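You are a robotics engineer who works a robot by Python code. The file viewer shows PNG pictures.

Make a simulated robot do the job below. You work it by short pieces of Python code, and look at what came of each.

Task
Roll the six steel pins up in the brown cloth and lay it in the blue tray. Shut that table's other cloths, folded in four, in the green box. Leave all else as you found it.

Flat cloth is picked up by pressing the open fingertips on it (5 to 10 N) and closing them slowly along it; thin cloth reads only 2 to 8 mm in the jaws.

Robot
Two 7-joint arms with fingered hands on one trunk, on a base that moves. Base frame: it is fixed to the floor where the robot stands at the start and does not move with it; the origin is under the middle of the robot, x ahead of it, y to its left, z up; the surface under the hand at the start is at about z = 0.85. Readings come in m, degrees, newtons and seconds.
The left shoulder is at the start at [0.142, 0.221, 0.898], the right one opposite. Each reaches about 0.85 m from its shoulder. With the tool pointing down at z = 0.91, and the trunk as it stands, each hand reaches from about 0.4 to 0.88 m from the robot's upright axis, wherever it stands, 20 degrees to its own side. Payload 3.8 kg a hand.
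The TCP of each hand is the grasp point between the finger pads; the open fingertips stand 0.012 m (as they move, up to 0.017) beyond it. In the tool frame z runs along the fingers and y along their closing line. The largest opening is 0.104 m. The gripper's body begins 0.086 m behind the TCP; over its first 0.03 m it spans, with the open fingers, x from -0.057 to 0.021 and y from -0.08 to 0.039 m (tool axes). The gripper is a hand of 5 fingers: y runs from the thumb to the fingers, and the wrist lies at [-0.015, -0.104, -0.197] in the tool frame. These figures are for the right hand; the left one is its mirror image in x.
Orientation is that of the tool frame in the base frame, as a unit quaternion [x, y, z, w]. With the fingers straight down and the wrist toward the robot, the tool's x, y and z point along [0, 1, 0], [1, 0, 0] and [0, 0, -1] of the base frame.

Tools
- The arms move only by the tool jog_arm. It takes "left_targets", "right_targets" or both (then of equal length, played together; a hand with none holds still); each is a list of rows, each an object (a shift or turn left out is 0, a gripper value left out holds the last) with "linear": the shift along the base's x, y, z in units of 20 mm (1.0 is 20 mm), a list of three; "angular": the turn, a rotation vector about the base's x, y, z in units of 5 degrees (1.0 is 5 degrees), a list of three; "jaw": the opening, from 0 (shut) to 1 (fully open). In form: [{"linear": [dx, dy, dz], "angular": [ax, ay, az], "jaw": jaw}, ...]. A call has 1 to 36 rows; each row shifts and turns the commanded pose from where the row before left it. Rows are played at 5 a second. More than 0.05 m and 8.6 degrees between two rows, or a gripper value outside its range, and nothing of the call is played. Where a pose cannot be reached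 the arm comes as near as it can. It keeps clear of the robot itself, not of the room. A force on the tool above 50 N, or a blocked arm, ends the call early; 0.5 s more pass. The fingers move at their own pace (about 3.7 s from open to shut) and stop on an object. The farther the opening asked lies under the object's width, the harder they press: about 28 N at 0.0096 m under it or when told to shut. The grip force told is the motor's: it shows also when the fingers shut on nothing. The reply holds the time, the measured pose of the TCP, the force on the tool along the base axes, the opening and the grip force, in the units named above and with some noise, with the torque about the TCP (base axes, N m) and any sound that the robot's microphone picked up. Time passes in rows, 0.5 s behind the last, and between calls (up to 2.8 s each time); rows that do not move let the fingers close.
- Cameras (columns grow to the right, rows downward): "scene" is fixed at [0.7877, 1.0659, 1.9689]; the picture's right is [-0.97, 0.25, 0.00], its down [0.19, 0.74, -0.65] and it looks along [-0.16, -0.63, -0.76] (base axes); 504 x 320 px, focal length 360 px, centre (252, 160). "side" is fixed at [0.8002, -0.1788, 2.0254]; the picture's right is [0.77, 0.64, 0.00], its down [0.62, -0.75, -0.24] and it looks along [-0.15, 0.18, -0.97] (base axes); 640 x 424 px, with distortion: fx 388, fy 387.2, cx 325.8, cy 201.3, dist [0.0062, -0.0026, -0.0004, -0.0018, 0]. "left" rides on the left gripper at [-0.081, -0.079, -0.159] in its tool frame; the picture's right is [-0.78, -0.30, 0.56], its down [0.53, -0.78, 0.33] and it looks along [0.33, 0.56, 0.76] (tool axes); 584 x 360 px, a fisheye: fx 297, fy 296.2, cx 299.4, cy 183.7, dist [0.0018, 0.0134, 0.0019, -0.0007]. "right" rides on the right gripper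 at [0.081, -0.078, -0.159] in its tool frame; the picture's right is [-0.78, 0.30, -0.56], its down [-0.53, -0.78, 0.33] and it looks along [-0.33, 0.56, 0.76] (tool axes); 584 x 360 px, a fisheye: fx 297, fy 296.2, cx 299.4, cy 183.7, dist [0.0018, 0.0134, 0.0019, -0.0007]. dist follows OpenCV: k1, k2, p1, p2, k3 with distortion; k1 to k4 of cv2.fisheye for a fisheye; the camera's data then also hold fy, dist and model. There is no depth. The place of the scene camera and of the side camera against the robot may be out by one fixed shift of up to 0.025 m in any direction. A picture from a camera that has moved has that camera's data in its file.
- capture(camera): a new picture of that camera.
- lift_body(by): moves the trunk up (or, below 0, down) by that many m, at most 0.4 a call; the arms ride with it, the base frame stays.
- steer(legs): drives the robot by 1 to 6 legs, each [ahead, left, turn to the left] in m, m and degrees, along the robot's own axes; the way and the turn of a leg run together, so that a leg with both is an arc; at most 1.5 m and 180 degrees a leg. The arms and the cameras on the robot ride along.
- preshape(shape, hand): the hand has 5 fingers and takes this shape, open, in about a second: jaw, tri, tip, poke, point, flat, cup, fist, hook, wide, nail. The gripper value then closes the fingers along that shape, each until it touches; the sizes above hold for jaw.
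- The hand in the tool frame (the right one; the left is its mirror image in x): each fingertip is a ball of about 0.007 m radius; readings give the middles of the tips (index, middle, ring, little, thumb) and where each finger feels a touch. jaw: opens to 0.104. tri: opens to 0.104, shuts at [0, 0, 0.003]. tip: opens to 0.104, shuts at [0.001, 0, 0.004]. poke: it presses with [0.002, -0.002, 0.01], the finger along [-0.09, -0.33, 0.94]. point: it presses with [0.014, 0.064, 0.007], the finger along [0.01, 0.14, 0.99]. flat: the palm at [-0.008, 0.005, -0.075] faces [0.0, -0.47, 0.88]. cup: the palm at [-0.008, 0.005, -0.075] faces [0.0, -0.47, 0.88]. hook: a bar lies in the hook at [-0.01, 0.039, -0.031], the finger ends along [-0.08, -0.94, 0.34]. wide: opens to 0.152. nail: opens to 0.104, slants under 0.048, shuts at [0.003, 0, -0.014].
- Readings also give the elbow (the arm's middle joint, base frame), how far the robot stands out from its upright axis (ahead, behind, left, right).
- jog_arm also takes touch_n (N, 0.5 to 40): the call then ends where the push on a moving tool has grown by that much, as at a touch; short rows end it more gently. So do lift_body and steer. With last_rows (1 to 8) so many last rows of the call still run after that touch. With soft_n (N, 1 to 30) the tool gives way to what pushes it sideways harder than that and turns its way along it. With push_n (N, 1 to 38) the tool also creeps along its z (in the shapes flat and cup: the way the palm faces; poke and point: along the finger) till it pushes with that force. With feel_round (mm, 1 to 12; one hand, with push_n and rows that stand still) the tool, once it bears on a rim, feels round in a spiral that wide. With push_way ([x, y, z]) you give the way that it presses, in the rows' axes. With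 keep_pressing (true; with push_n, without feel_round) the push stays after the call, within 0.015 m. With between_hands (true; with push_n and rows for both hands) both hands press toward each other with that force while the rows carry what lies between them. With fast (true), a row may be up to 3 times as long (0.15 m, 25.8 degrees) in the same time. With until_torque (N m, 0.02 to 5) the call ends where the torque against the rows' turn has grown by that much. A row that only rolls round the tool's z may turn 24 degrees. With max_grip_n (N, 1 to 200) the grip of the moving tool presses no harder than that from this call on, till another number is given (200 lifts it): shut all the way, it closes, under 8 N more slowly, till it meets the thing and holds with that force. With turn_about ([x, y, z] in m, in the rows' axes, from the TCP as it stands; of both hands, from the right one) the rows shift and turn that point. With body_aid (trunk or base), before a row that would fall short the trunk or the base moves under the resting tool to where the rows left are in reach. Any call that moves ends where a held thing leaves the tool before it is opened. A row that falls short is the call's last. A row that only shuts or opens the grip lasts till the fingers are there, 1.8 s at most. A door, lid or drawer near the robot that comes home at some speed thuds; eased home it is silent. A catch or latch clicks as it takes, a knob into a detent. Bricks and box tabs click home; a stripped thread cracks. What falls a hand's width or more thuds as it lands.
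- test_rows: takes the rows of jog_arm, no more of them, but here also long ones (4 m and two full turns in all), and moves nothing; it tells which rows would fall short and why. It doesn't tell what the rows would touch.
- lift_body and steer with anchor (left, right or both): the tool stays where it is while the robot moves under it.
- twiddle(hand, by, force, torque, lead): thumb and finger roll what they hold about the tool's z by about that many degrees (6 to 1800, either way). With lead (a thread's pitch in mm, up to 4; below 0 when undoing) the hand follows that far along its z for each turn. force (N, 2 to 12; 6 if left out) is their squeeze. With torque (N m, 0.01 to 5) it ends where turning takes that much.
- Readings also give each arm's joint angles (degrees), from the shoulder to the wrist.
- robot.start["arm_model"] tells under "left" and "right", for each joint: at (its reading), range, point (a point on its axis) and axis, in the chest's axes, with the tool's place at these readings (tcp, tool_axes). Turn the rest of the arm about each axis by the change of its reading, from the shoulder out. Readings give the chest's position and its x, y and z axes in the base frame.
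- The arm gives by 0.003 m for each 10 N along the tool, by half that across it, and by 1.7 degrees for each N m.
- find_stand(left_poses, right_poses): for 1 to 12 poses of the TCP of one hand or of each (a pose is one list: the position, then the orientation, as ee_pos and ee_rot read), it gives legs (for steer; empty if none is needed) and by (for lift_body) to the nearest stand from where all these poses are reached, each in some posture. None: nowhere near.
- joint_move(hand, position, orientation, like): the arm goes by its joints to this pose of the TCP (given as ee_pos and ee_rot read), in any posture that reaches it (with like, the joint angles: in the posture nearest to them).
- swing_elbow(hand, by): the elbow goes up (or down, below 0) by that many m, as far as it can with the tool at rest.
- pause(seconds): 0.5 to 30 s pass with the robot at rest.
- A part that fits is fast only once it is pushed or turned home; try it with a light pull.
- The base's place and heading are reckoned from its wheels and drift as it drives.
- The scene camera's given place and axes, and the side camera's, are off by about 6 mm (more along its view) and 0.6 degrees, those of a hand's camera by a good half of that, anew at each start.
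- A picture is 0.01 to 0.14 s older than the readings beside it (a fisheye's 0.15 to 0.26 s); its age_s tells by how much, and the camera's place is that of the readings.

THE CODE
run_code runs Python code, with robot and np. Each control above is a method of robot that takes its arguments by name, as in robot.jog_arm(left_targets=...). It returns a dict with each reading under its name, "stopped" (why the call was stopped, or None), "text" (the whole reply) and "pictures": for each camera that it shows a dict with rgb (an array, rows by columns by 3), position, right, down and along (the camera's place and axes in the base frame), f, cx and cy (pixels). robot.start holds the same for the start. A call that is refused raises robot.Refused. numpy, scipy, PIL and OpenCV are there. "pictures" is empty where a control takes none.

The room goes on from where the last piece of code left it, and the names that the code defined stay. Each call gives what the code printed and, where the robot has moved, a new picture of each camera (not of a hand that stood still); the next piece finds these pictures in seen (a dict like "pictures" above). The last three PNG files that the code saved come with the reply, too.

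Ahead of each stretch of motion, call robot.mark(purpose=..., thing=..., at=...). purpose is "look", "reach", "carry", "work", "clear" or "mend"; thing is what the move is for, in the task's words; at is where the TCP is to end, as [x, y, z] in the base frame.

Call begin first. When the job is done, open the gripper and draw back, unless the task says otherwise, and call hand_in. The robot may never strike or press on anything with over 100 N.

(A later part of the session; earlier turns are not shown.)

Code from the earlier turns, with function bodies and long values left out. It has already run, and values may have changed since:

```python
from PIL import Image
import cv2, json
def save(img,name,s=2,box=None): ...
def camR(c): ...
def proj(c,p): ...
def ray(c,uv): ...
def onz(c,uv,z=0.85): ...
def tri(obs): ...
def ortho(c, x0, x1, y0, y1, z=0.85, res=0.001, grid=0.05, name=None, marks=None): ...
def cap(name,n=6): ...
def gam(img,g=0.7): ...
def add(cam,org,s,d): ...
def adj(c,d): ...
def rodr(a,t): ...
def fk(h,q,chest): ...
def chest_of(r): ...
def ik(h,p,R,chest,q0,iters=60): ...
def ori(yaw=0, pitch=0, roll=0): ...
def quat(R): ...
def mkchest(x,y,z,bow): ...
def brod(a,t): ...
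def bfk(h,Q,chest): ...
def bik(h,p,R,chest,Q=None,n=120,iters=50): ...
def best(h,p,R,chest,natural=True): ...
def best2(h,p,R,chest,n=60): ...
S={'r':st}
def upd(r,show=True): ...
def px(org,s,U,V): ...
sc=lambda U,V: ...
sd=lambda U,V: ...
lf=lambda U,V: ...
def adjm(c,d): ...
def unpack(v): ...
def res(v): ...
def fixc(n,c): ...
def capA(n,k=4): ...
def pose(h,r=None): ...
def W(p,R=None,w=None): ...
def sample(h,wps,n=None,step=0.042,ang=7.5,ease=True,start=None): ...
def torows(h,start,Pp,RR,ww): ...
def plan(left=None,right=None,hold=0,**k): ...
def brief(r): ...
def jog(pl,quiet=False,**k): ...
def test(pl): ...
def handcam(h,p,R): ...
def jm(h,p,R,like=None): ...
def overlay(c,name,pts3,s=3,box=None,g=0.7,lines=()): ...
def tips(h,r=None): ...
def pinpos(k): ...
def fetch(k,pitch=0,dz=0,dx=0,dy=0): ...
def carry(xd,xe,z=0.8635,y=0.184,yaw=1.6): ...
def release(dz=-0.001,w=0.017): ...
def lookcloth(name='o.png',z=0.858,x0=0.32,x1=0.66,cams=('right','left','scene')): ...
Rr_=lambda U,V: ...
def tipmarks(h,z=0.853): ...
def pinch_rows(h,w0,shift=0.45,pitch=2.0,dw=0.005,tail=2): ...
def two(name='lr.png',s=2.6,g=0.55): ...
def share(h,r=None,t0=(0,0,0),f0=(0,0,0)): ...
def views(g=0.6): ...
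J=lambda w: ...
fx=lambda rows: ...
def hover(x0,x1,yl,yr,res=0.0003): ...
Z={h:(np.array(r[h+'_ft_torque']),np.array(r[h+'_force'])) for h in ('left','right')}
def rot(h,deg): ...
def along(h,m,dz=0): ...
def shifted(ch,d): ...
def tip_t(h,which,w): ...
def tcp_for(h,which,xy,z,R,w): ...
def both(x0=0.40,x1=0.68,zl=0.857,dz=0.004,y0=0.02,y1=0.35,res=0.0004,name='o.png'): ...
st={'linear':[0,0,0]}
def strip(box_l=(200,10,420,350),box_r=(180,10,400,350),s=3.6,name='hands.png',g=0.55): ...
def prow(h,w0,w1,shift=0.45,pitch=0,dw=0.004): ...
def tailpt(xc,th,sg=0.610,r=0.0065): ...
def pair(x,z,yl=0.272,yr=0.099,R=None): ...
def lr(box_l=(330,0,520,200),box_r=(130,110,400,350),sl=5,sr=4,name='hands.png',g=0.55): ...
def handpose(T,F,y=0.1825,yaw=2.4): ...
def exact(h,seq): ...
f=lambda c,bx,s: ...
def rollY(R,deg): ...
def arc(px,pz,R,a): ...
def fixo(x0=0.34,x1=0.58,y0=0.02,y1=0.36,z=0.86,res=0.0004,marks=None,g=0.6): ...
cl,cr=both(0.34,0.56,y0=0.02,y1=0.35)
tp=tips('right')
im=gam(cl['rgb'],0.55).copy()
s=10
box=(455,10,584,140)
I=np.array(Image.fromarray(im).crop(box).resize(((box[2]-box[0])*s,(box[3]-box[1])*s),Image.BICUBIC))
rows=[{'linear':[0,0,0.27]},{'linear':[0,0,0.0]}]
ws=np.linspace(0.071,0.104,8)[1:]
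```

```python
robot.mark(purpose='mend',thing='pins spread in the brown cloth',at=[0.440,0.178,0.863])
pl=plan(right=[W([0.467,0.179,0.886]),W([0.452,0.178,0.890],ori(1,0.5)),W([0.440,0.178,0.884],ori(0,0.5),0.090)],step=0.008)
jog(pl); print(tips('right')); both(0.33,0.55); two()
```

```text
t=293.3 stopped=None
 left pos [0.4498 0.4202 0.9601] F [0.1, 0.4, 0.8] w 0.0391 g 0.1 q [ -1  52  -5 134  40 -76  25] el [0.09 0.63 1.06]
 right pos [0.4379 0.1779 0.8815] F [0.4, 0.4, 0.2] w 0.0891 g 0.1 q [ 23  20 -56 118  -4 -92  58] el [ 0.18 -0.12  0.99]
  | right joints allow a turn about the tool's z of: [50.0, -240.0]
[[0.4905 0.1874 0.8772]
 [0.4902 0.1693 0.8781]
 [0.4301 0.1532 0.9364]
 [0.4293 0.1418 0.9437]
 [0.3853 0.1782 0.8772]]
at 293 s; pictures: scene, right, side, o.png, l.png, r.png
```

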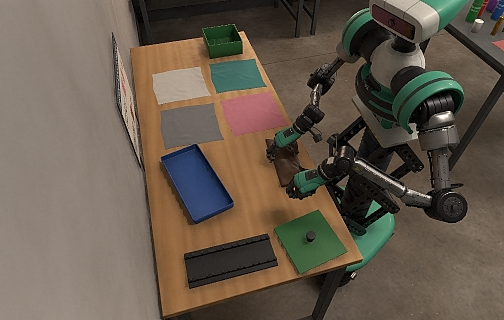

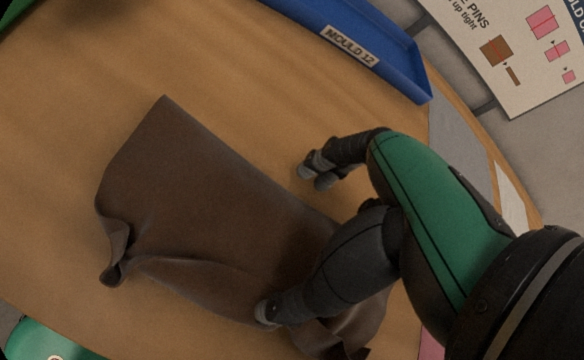

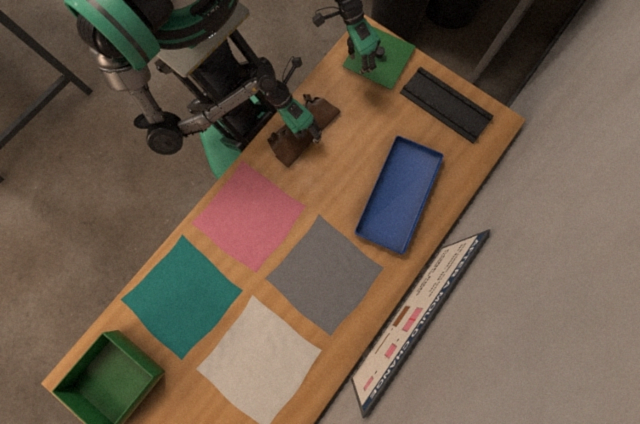

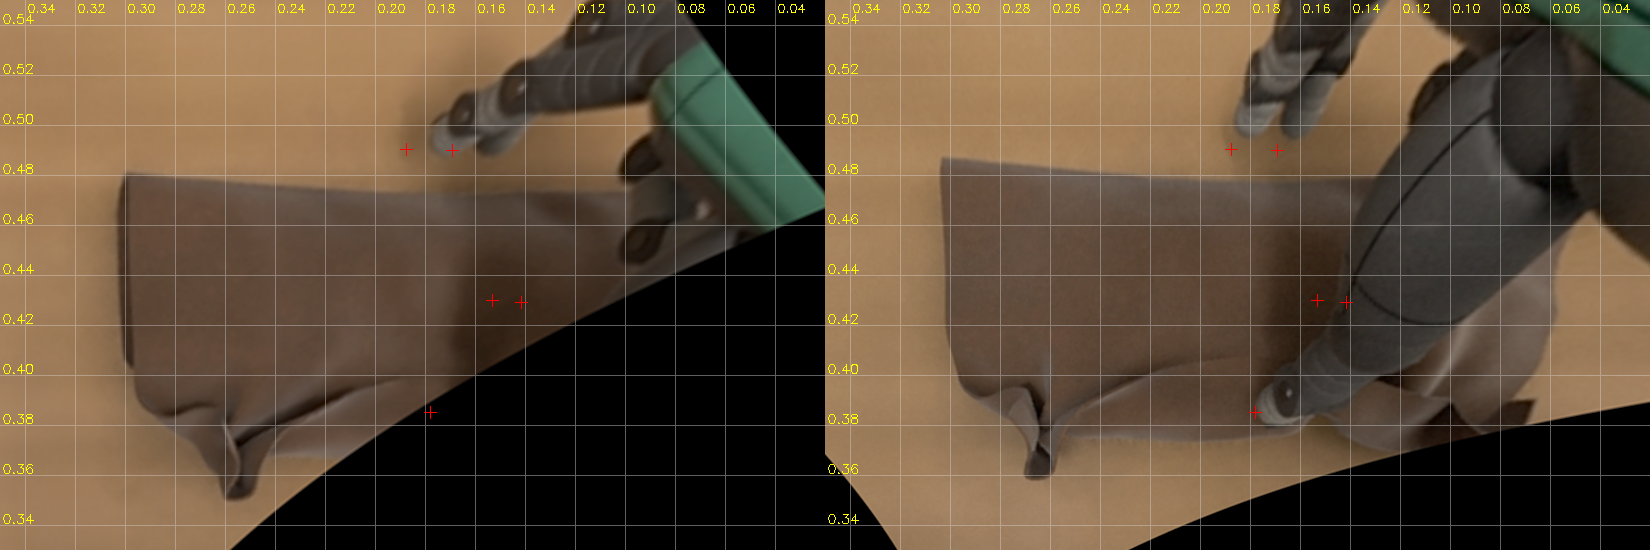

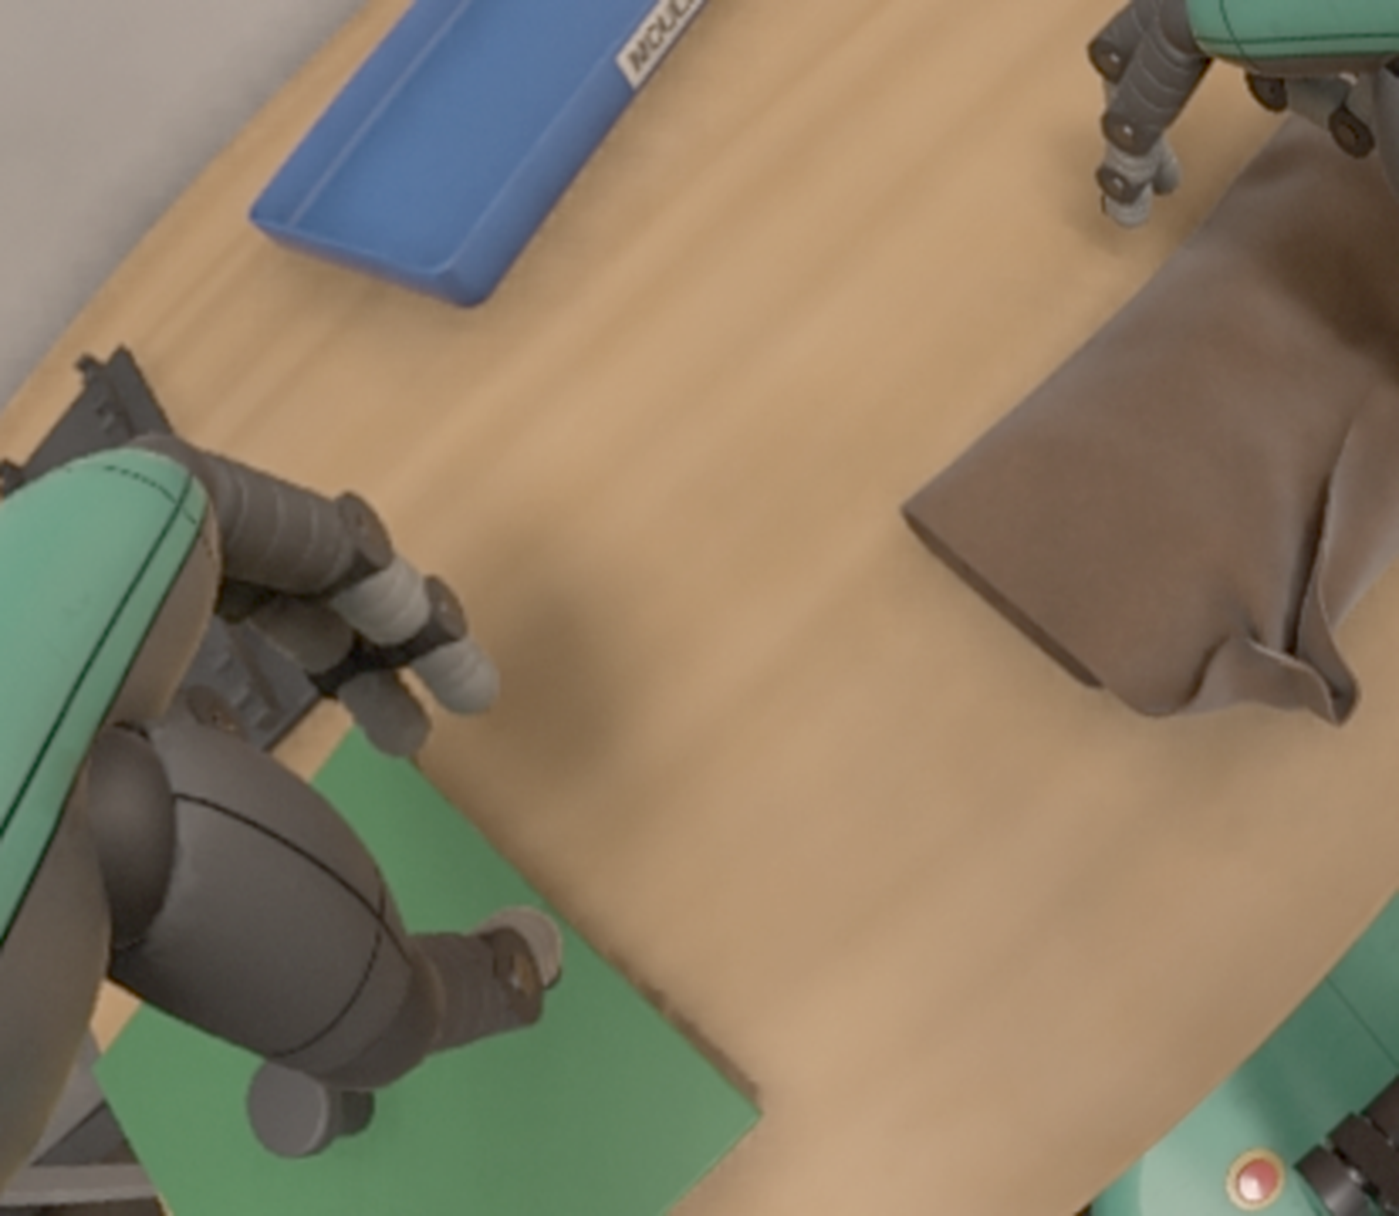

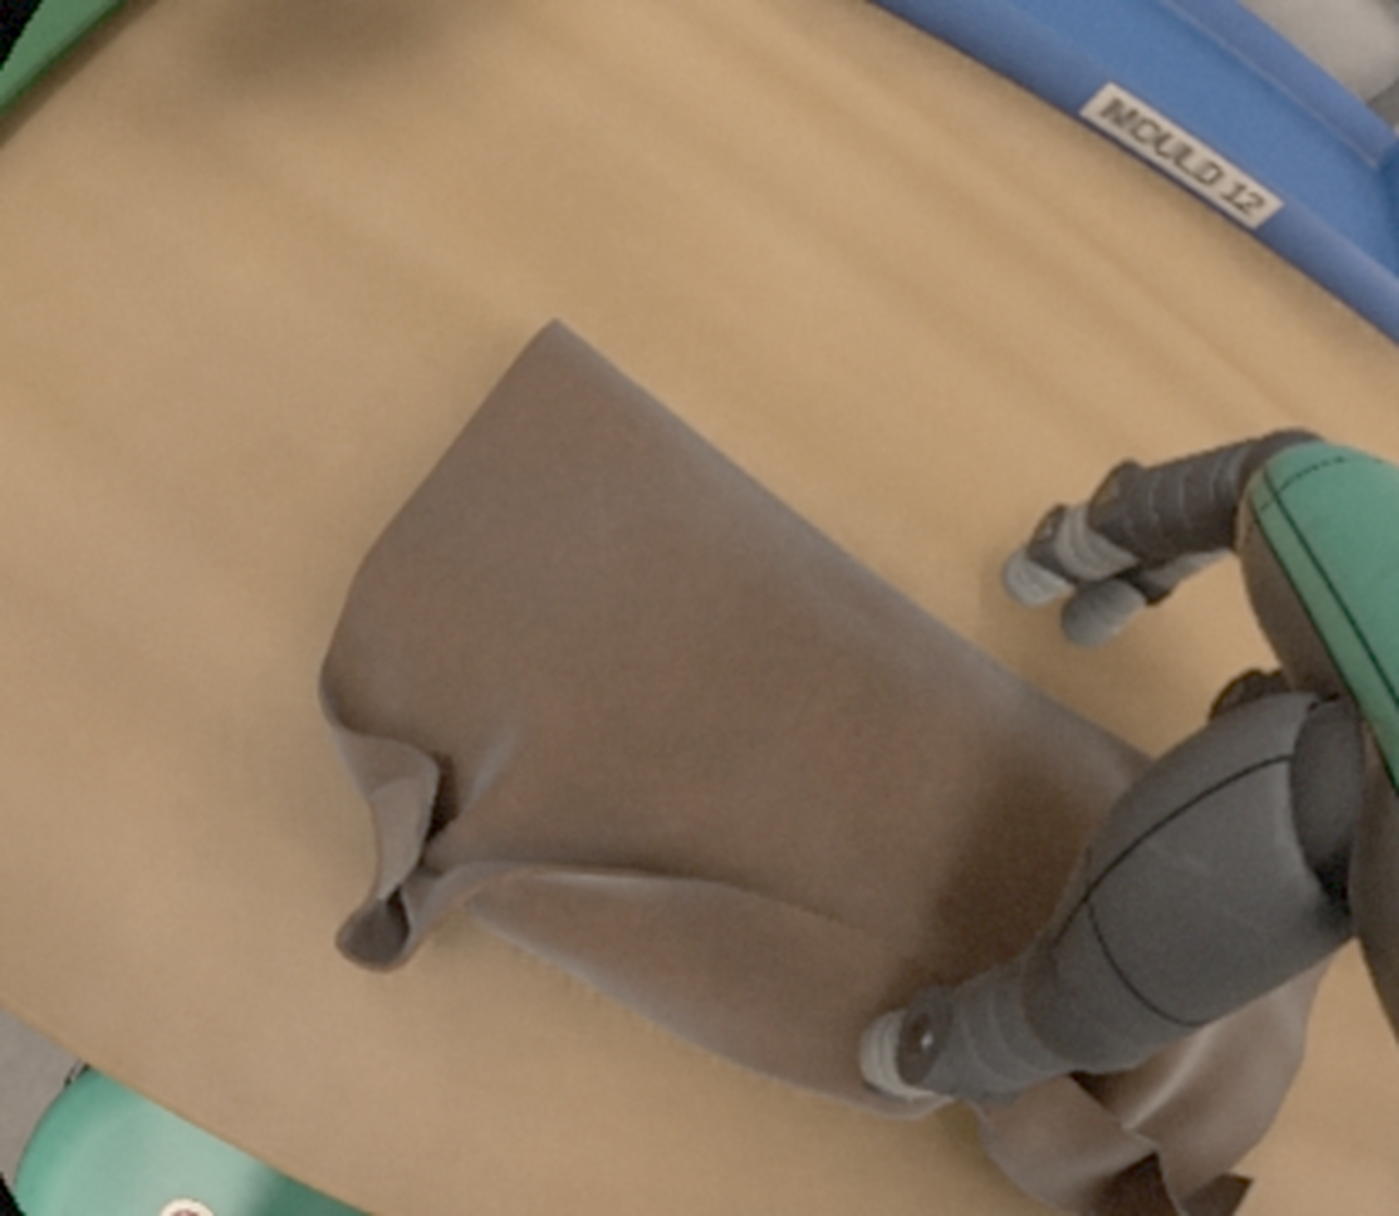

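```python
Z['right']=(np.array(S['r']['right_ft_torque']),np.array(S['r']['right_force']))
rows=[{'linear':[0,0,-0.3]},{'linear':[0,0,-0.3]},{'linear':[0,0,-0.2]},{'linear':[0,0,-0.12]},{'linear':[0,0,-0.12]},{'linear':[0,0,-0.12]}]
jog(dict(right_targets=rows),touch_n=5); share('right',t0=Z['right'][0],f0=Z['right'][1]); print(tips('right')); two()
```

```text
t=295.1 stopped=stopped in row 6 (right hand): the force on the tool changed by as much as was asked; the commanded pose now lies on the row's line, as far along as the tool got
 left pos [0.4498 0.4202 0.9599] F [0.1, 0.1, 0.5] w 0.0391 g 0.1 q [ -1  52  -5 134  40 -76  25] el [0.09 0.63 1.06]
 right pos [0.4386 0.1779 0.8645] F [0.7, 0.4, 2.8] w 0.0915 g 0.0 q [ 22  20 -56 116  -5 -89  58] el [ 0.18 -0.12  0.99]
  | right joints allow a turn about the tool's z of: [60.0, -240.0]
  | stopped in row 6 (right hand): the force on the tool changed by as much as was asked; the commanded pose now lies on the row's line, as far along as the tool got
right F [0.3 0.  2.6] centre of push x 0.0078 y -0.0476 thumb share 0.95 tips z [ 0.005   0.004  -0.055   0.0036] y [ 0.0526  0.0528 -0.0527]
[[0.4912 0.1874 0.8601]
 [0.4915 0.1701 0.8611]
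 [0.4309 0.1532 0.9194]
 [0.4302 0.1418 0.9267]
 [0.3859 0.1782 0.8603]]
at 295 s; pictures: scene, right, side, l.png, r.png
```

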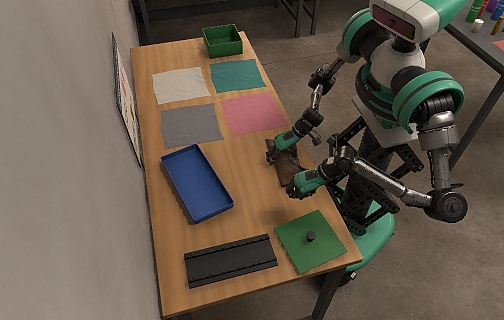

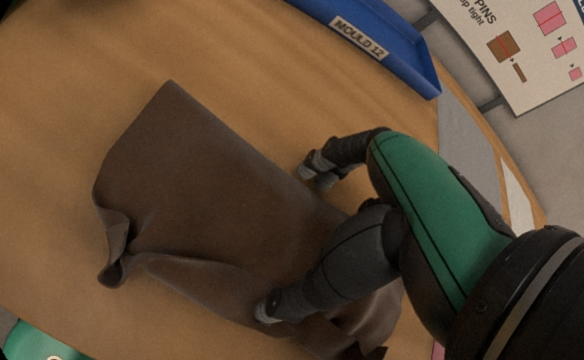

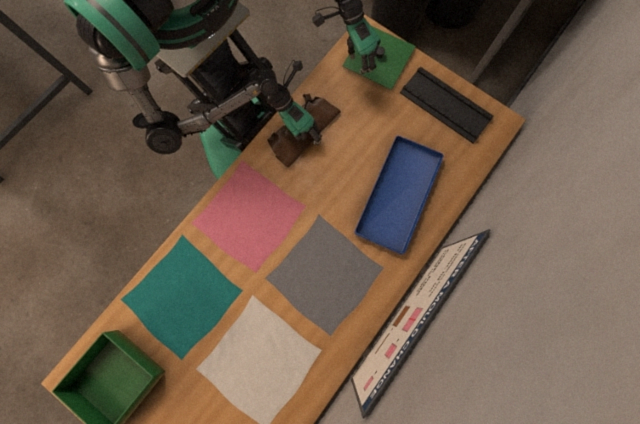

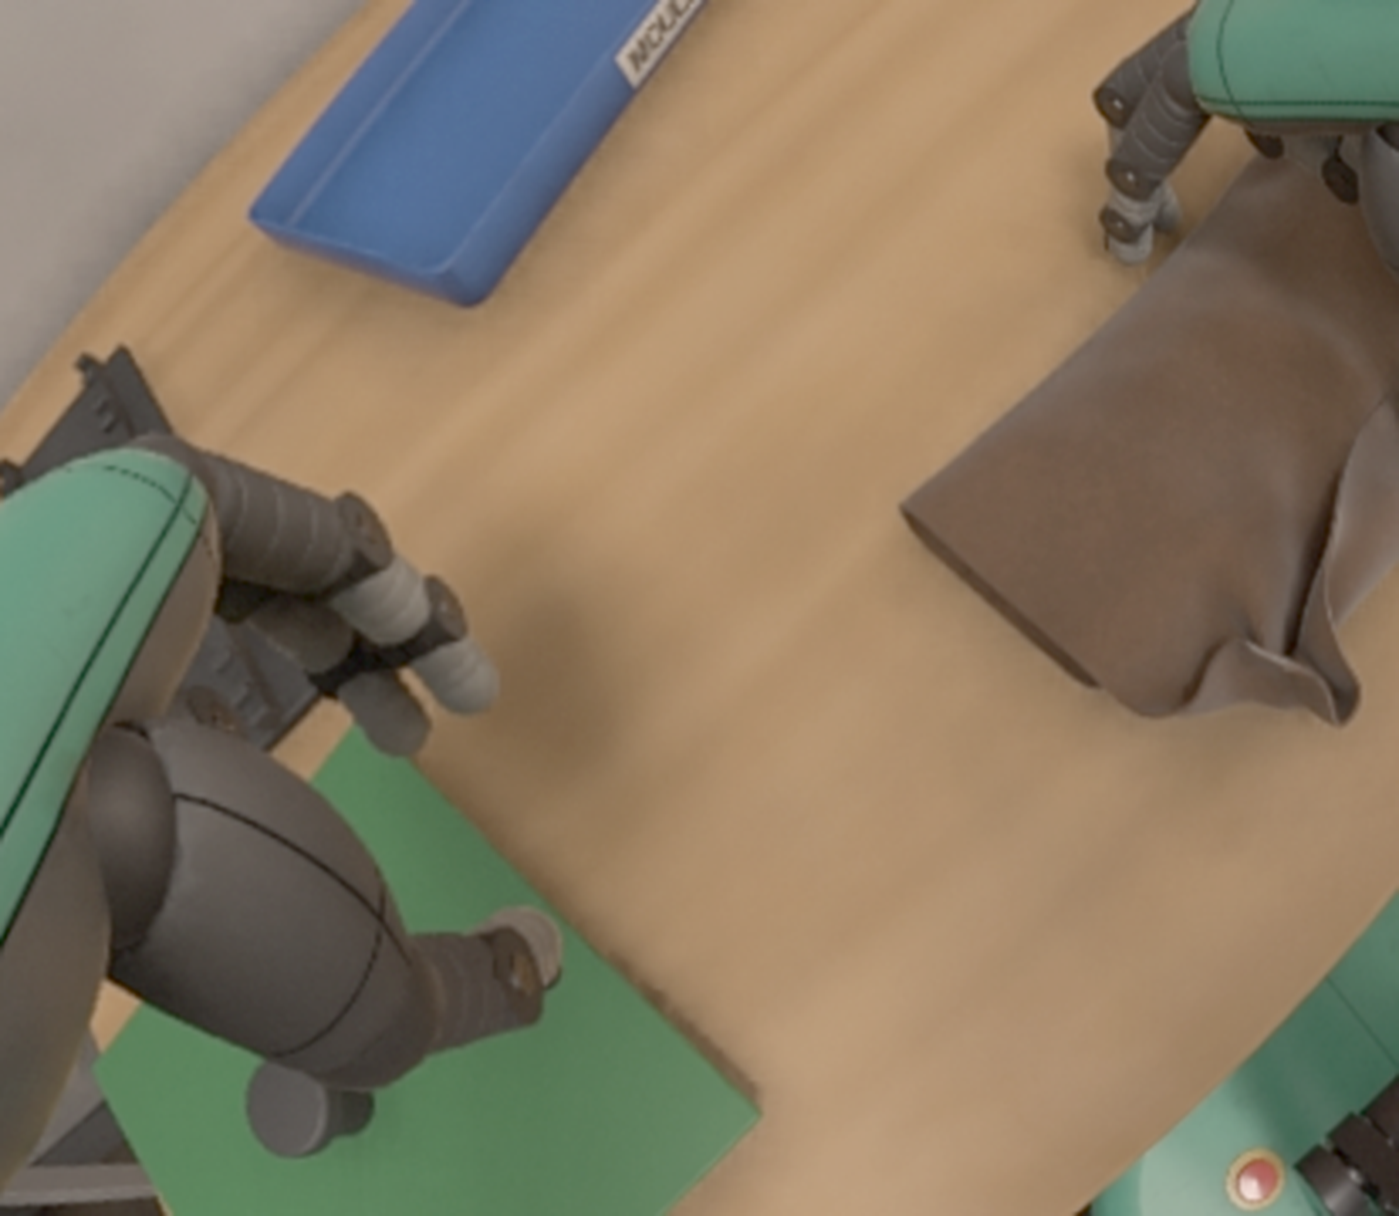

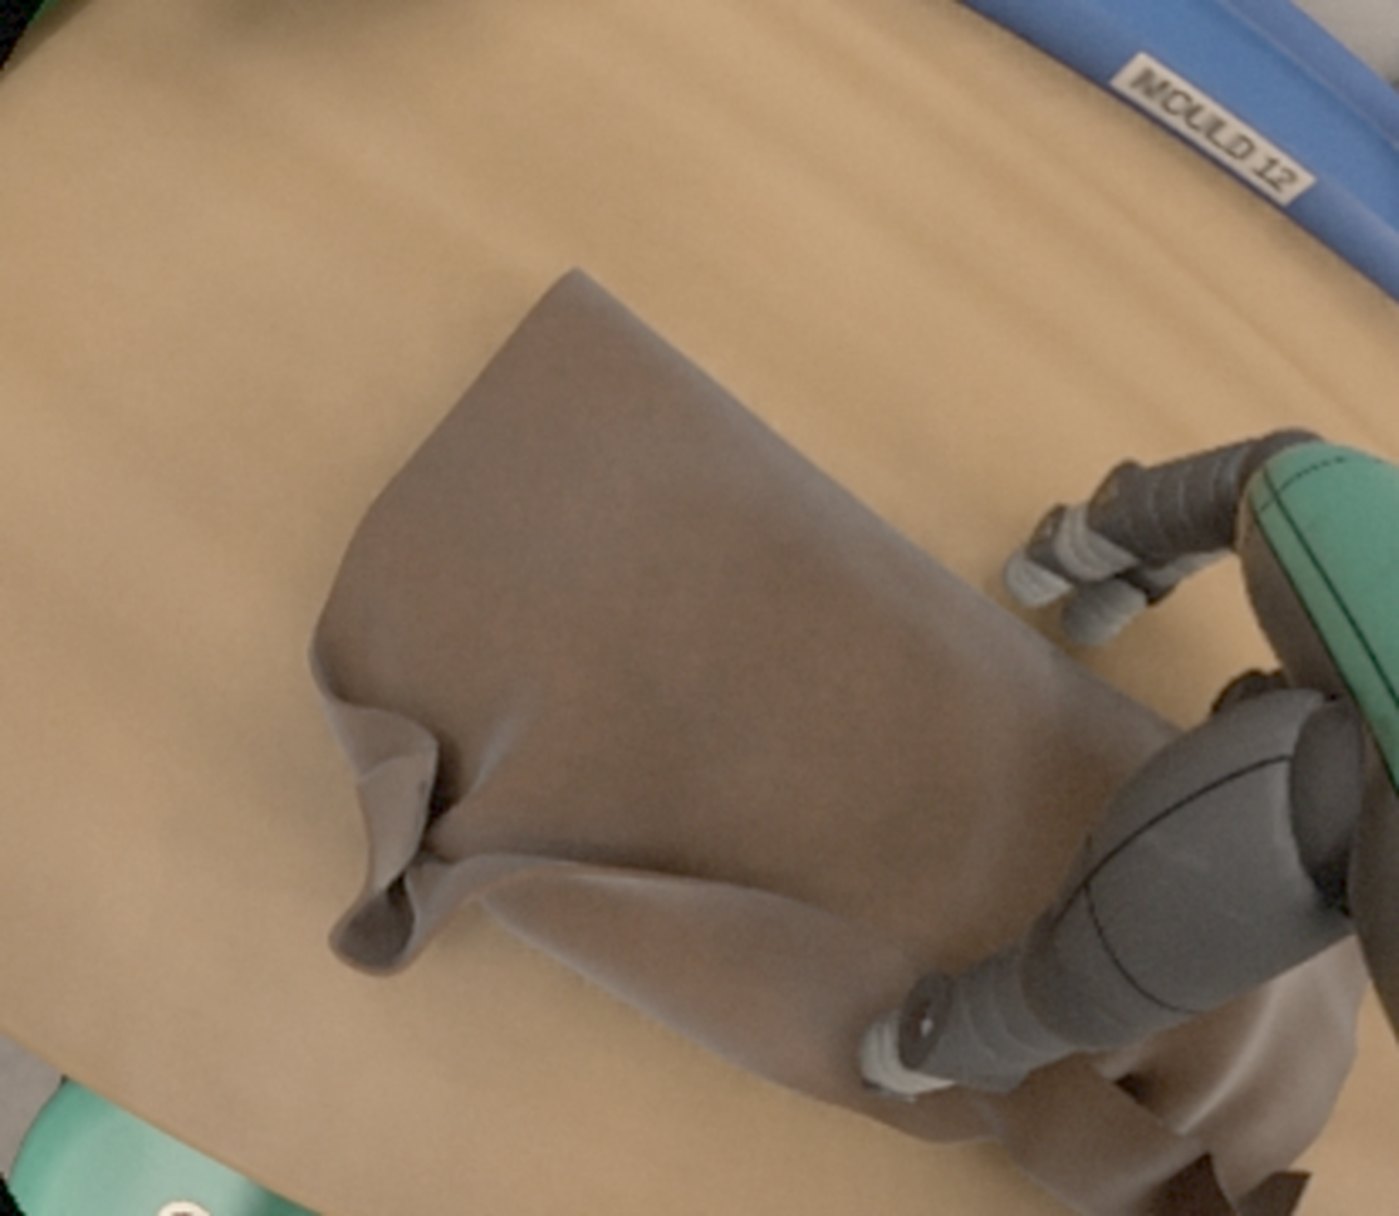

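```python
rows=[{'linear':[0,0,-0.04],'angular':rot('right',-1.1),'jaw':J(0.086)}]+[{'linear':[0,0,0],'jaw':J(w)} for w in (0.081,0.076,0.071,0.066)]+[st]
jog(dict(right_targets=rows),push_n=6,max_grip_n=20); print(tips('right')); two()
```

```text
t=298.3 stopped=None
 left pos [0.4497 0.4202 0.9598] F [0.0, 0.2, 0.6] w 0.0391 g 0.1 q [ -1  52  -5 134  40 -76  25] el [0.09 0.63 1.06]
 right pos [0.4395 0.1774 0.8643] F [0.7, -0.9, 6.7] w 0.0668 g 0.2 q [ 22  20 -56 115  -4 -89  58] el [ 0.18 -0.12  0.99]
  | left_mean force: [0.01, -0.02, 0.52]
  | right_mean force: [1.0, 0.09, 6.31]
  | right_touch: [-, [-0.0102, 0.0409, 0.0114], -, -, -]
  | right joints allow a turn about the tool's z of: [60.0, -240.0]
[[0.4794 0.1869 0.8604]
 [0.4795 0.1689 0.8601]
 [0.4323 0.1529 0.9194]
 [0.4312 0.1412 0.9261]
 [0.397  0.1775 0.8609]]
at 298 s; pictures: scene, right, side, l.png, r.png
```

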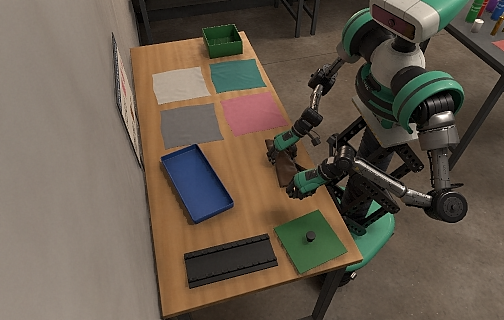

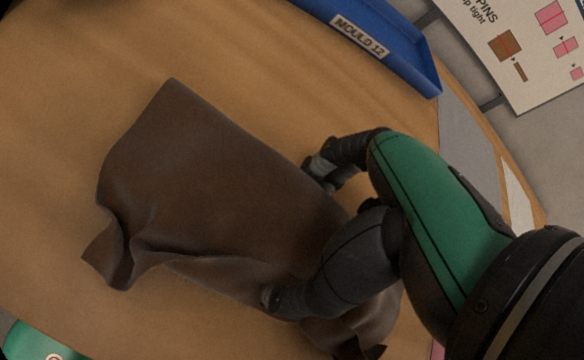

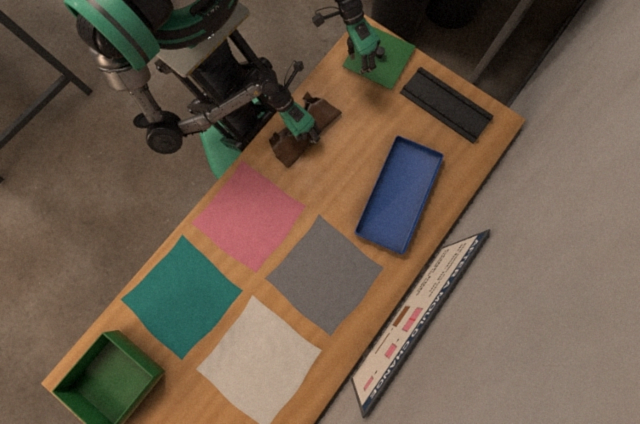

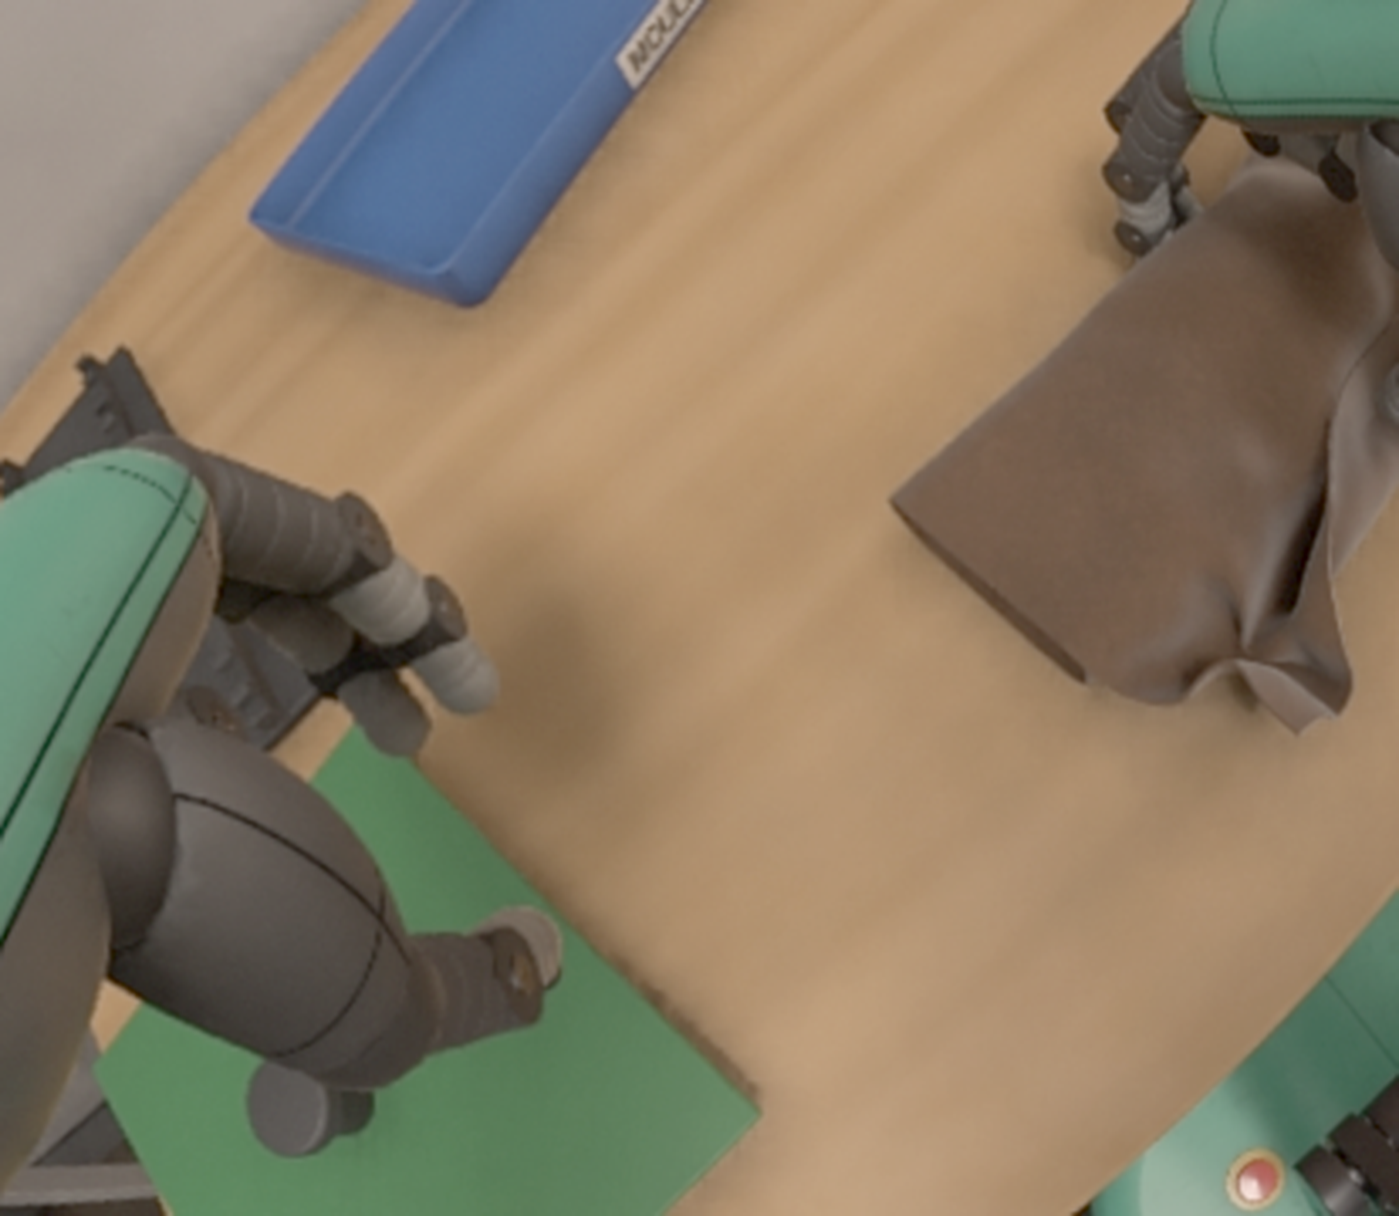

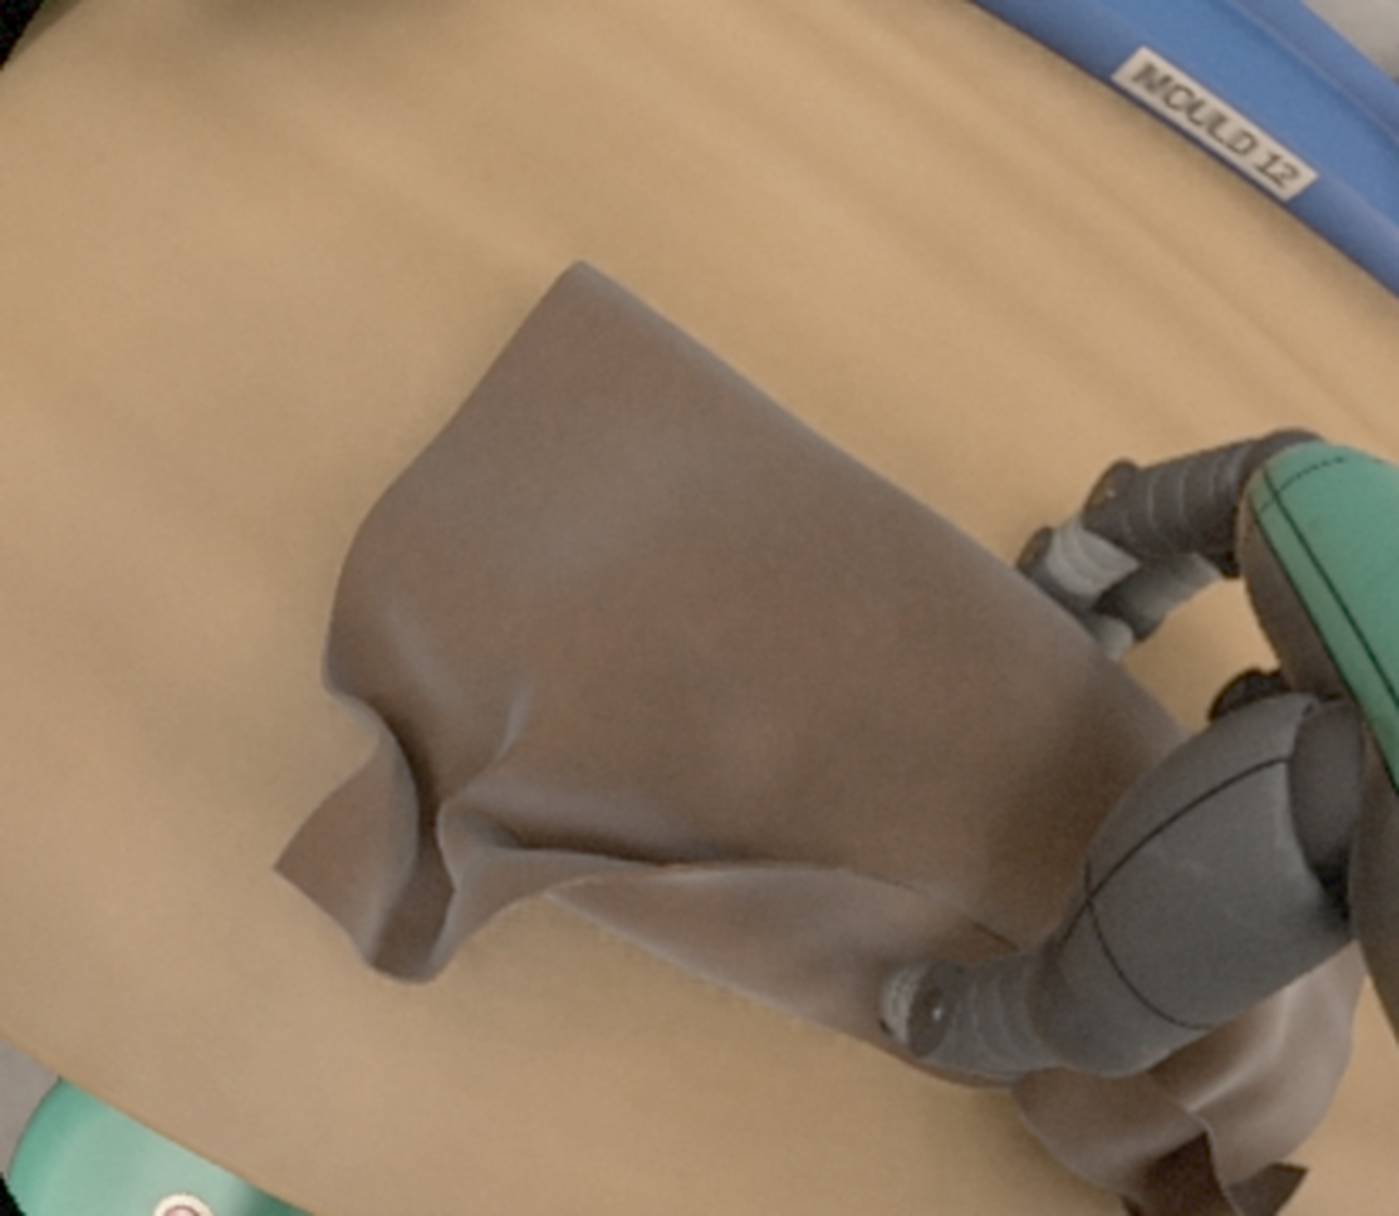

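```python
rows=[{'linear':[0,0,0],'jaw':J(w)} for w in (0.061,0.056,0.051)]+[st,st]
jog(dict(right_targets=rows),push_n=7,max_grip_n=22); print(tips('right')); two()
```

```text
t=300.3 stopped=None
 left pos [0.4498 0.4204 0.9598] F [0.0, -0.2, 0.6] w 0.0391 g 0.1 q [ -1  52  -5 134  40 -76  25] el [0.09 0.63 1.06]
 right pos [0.4398 0.178  0.8646] F [1.8, -0.4, 7.2] w 0.0555 g 14.6 q [ 22  20 -56 115  -4 -89  58] el [ 0.18 -0.12  0.99]
  | left_mean force: [0.03, -0.02, 0.5]
  | right_mean force: [1.38, -0.27, 7.44]
  | right joints allow a turn about the tool's z of: [60.0, -240.0]
[[0.4753 0.1868 0.8599]
 [0.4759 0.1702 0.8614]
 [0.4345 0.1526 0.9292]
 [0.4336 0.1409 0.9351]
 [0.403  0.1773 0.8612]]
at 300 s; pictures: scene, right, side, l.png, r.png
```

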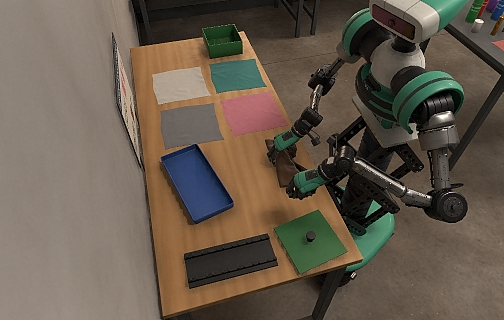

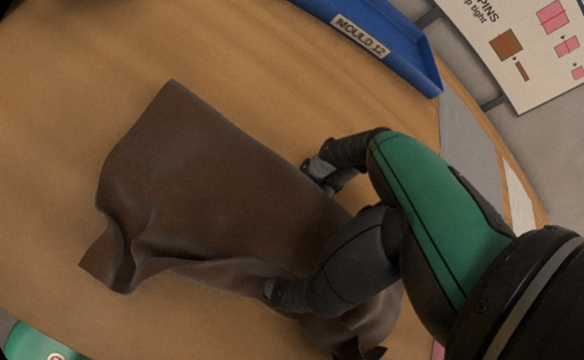

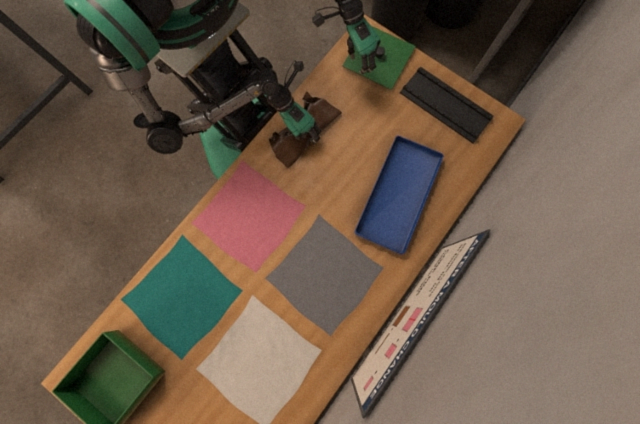

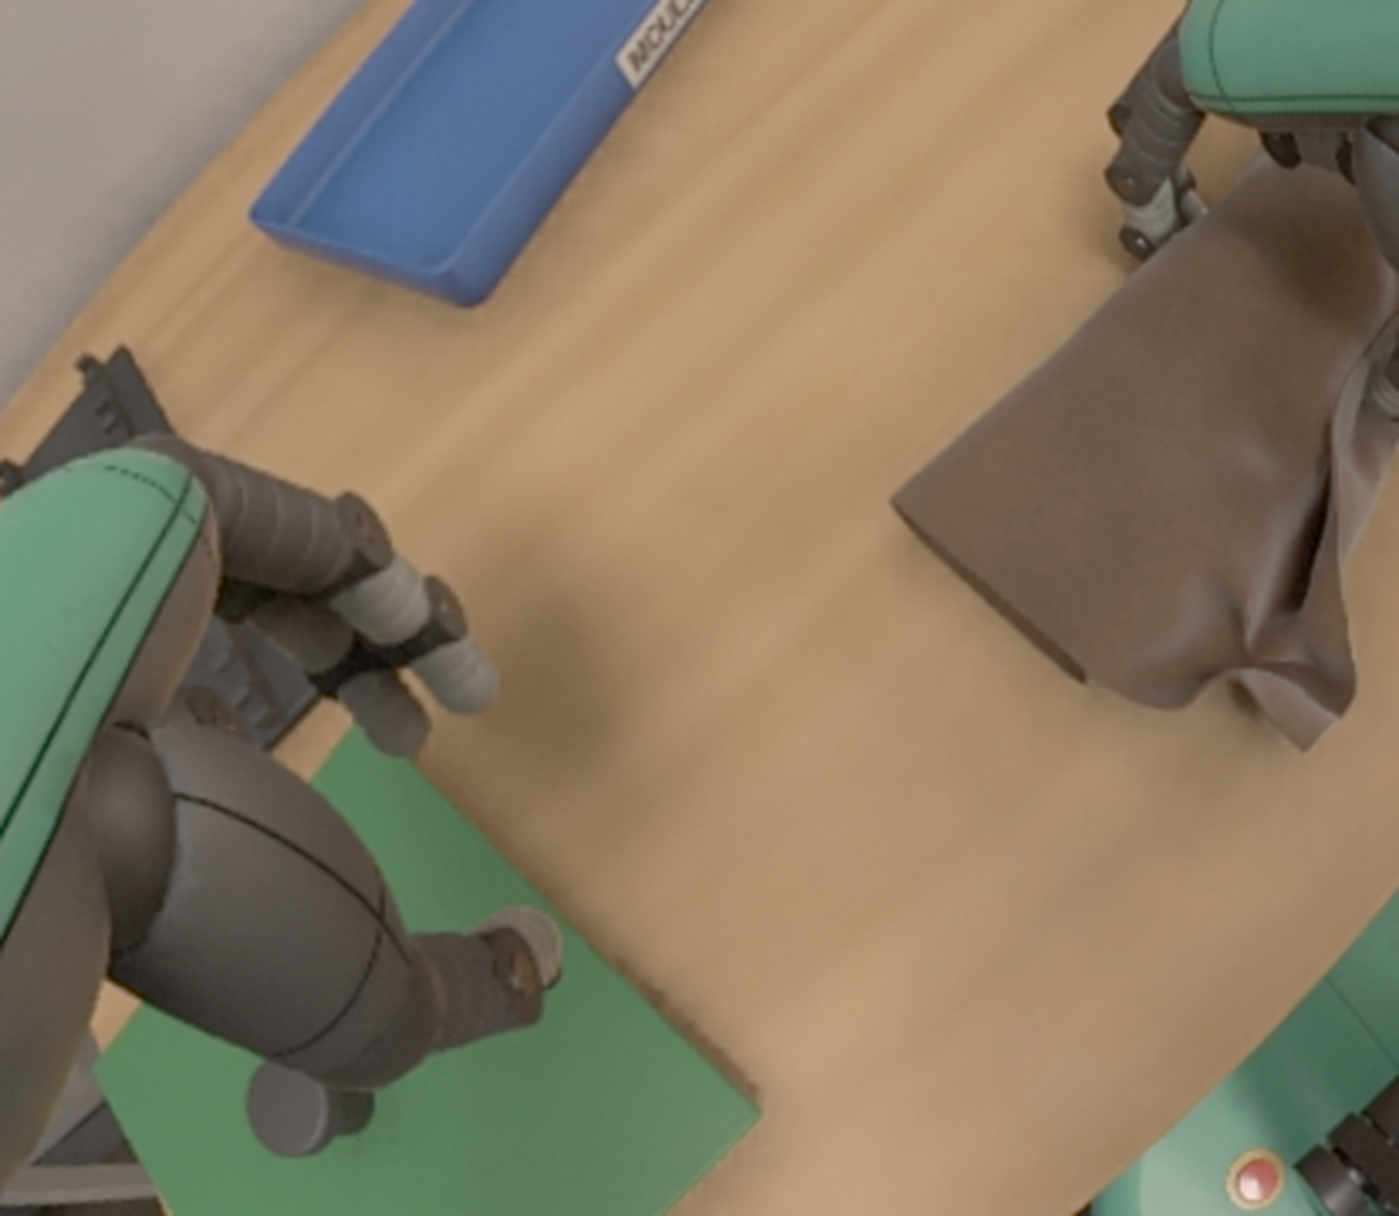

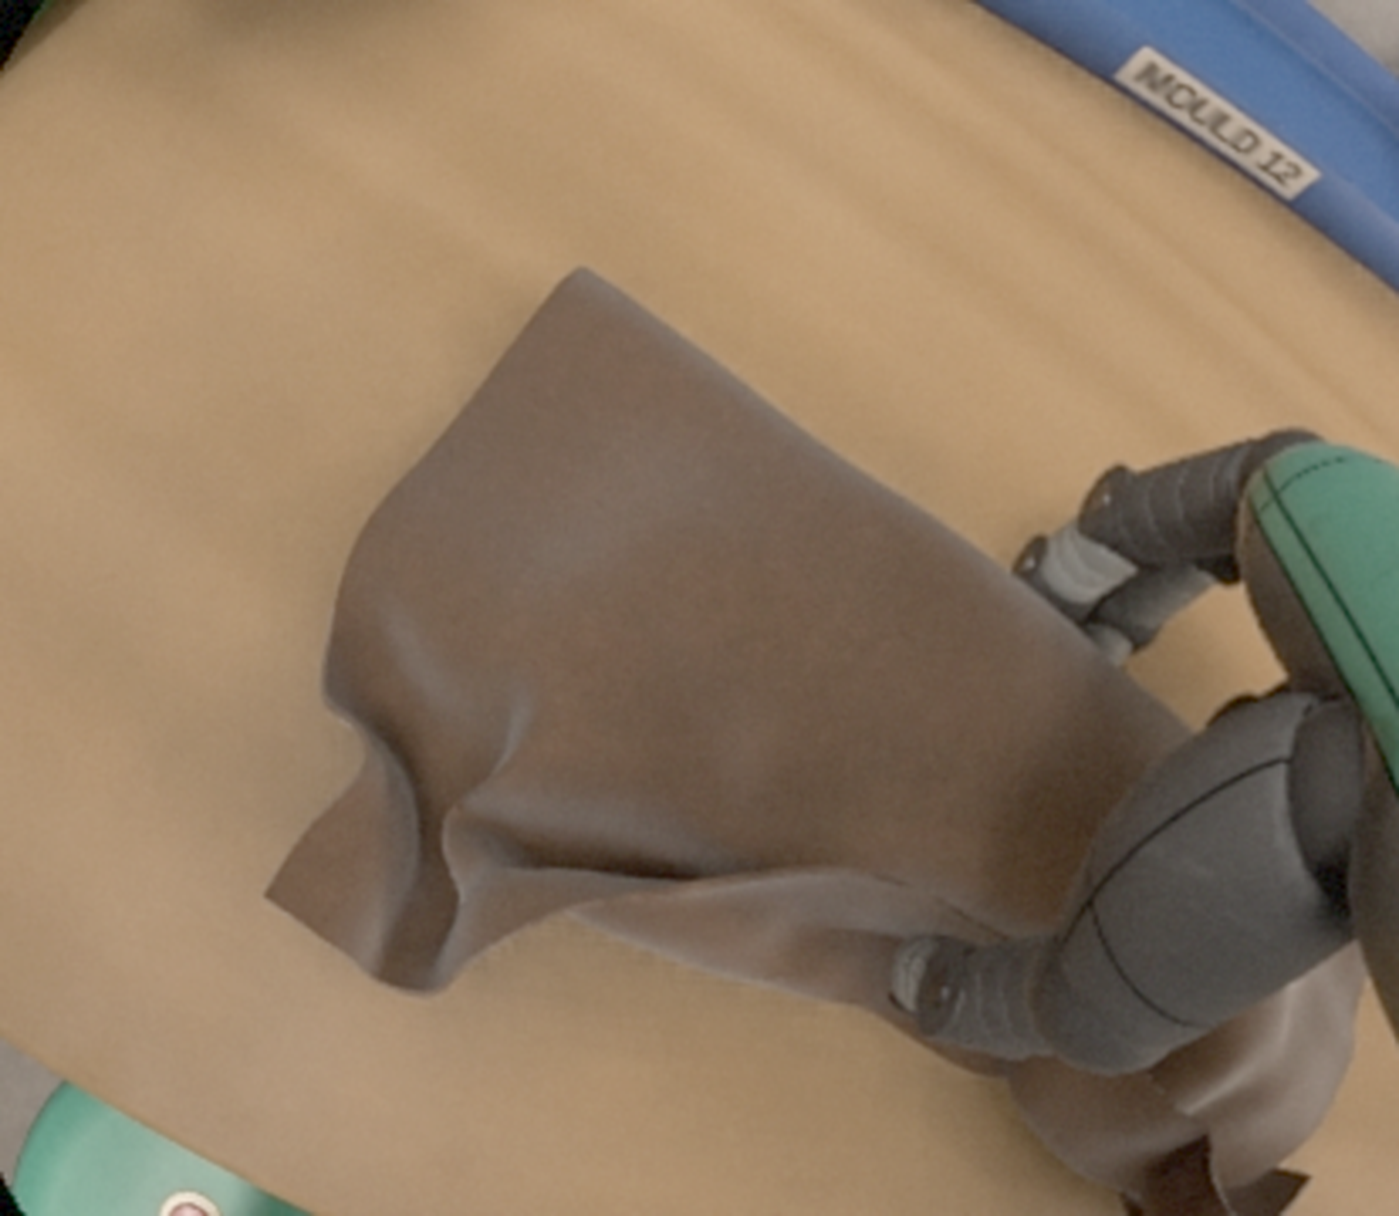

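```python
robot.mark(purpose='work',thing='outer turn of the brown cloth, pulled snug',at=[0.423,0.178,0.864])
rows=[{'linear':[0,0,0.03],'angular':rot('right',1.2),'jaw':J(0.060)}]+[{'linear':[-0.135,0,0],'jaw':J(w)} for w in (0.065,0.070,0.075,0.080)]
jog(dict(right_targets=rows),push_n=4); print(tips('right')); both(0.31,0.53); two()
```

```text
t=301.9 stopped=None
 left pos [0.4499 0.4205 0.9597] F [0.0, 0.1, 0.6] w 0.0391 g 0.1 q [ -1  52  -5 134  40 -76  25] el [0.09 0.63 1.06]
 right pos [0.4278 0.1783 0.8636] F [1.8, 0.5, 3.9] w 0.0825 g 9.3 q [ 21  20 -57 117  -6 -90  59] el [ 0.17 -0.12  0.98]
  | right_touch: [-, [-0.0107, 0.049, 0.0123], -, -, -]
  | right joints allow a turn about the tool's z of: [60.0, -250.0]
[[0.4758 0.1873 0.86  ]
 [0.4755 0.1692 0.8607]
 [0.4197 0.1538 0.9183]
 [0.4188 0.1422 0.9256]
 [0.375  0.1779 0.8596]]
at 303 s; pictures: scene, right, side, o.png, l.png, r.png
```

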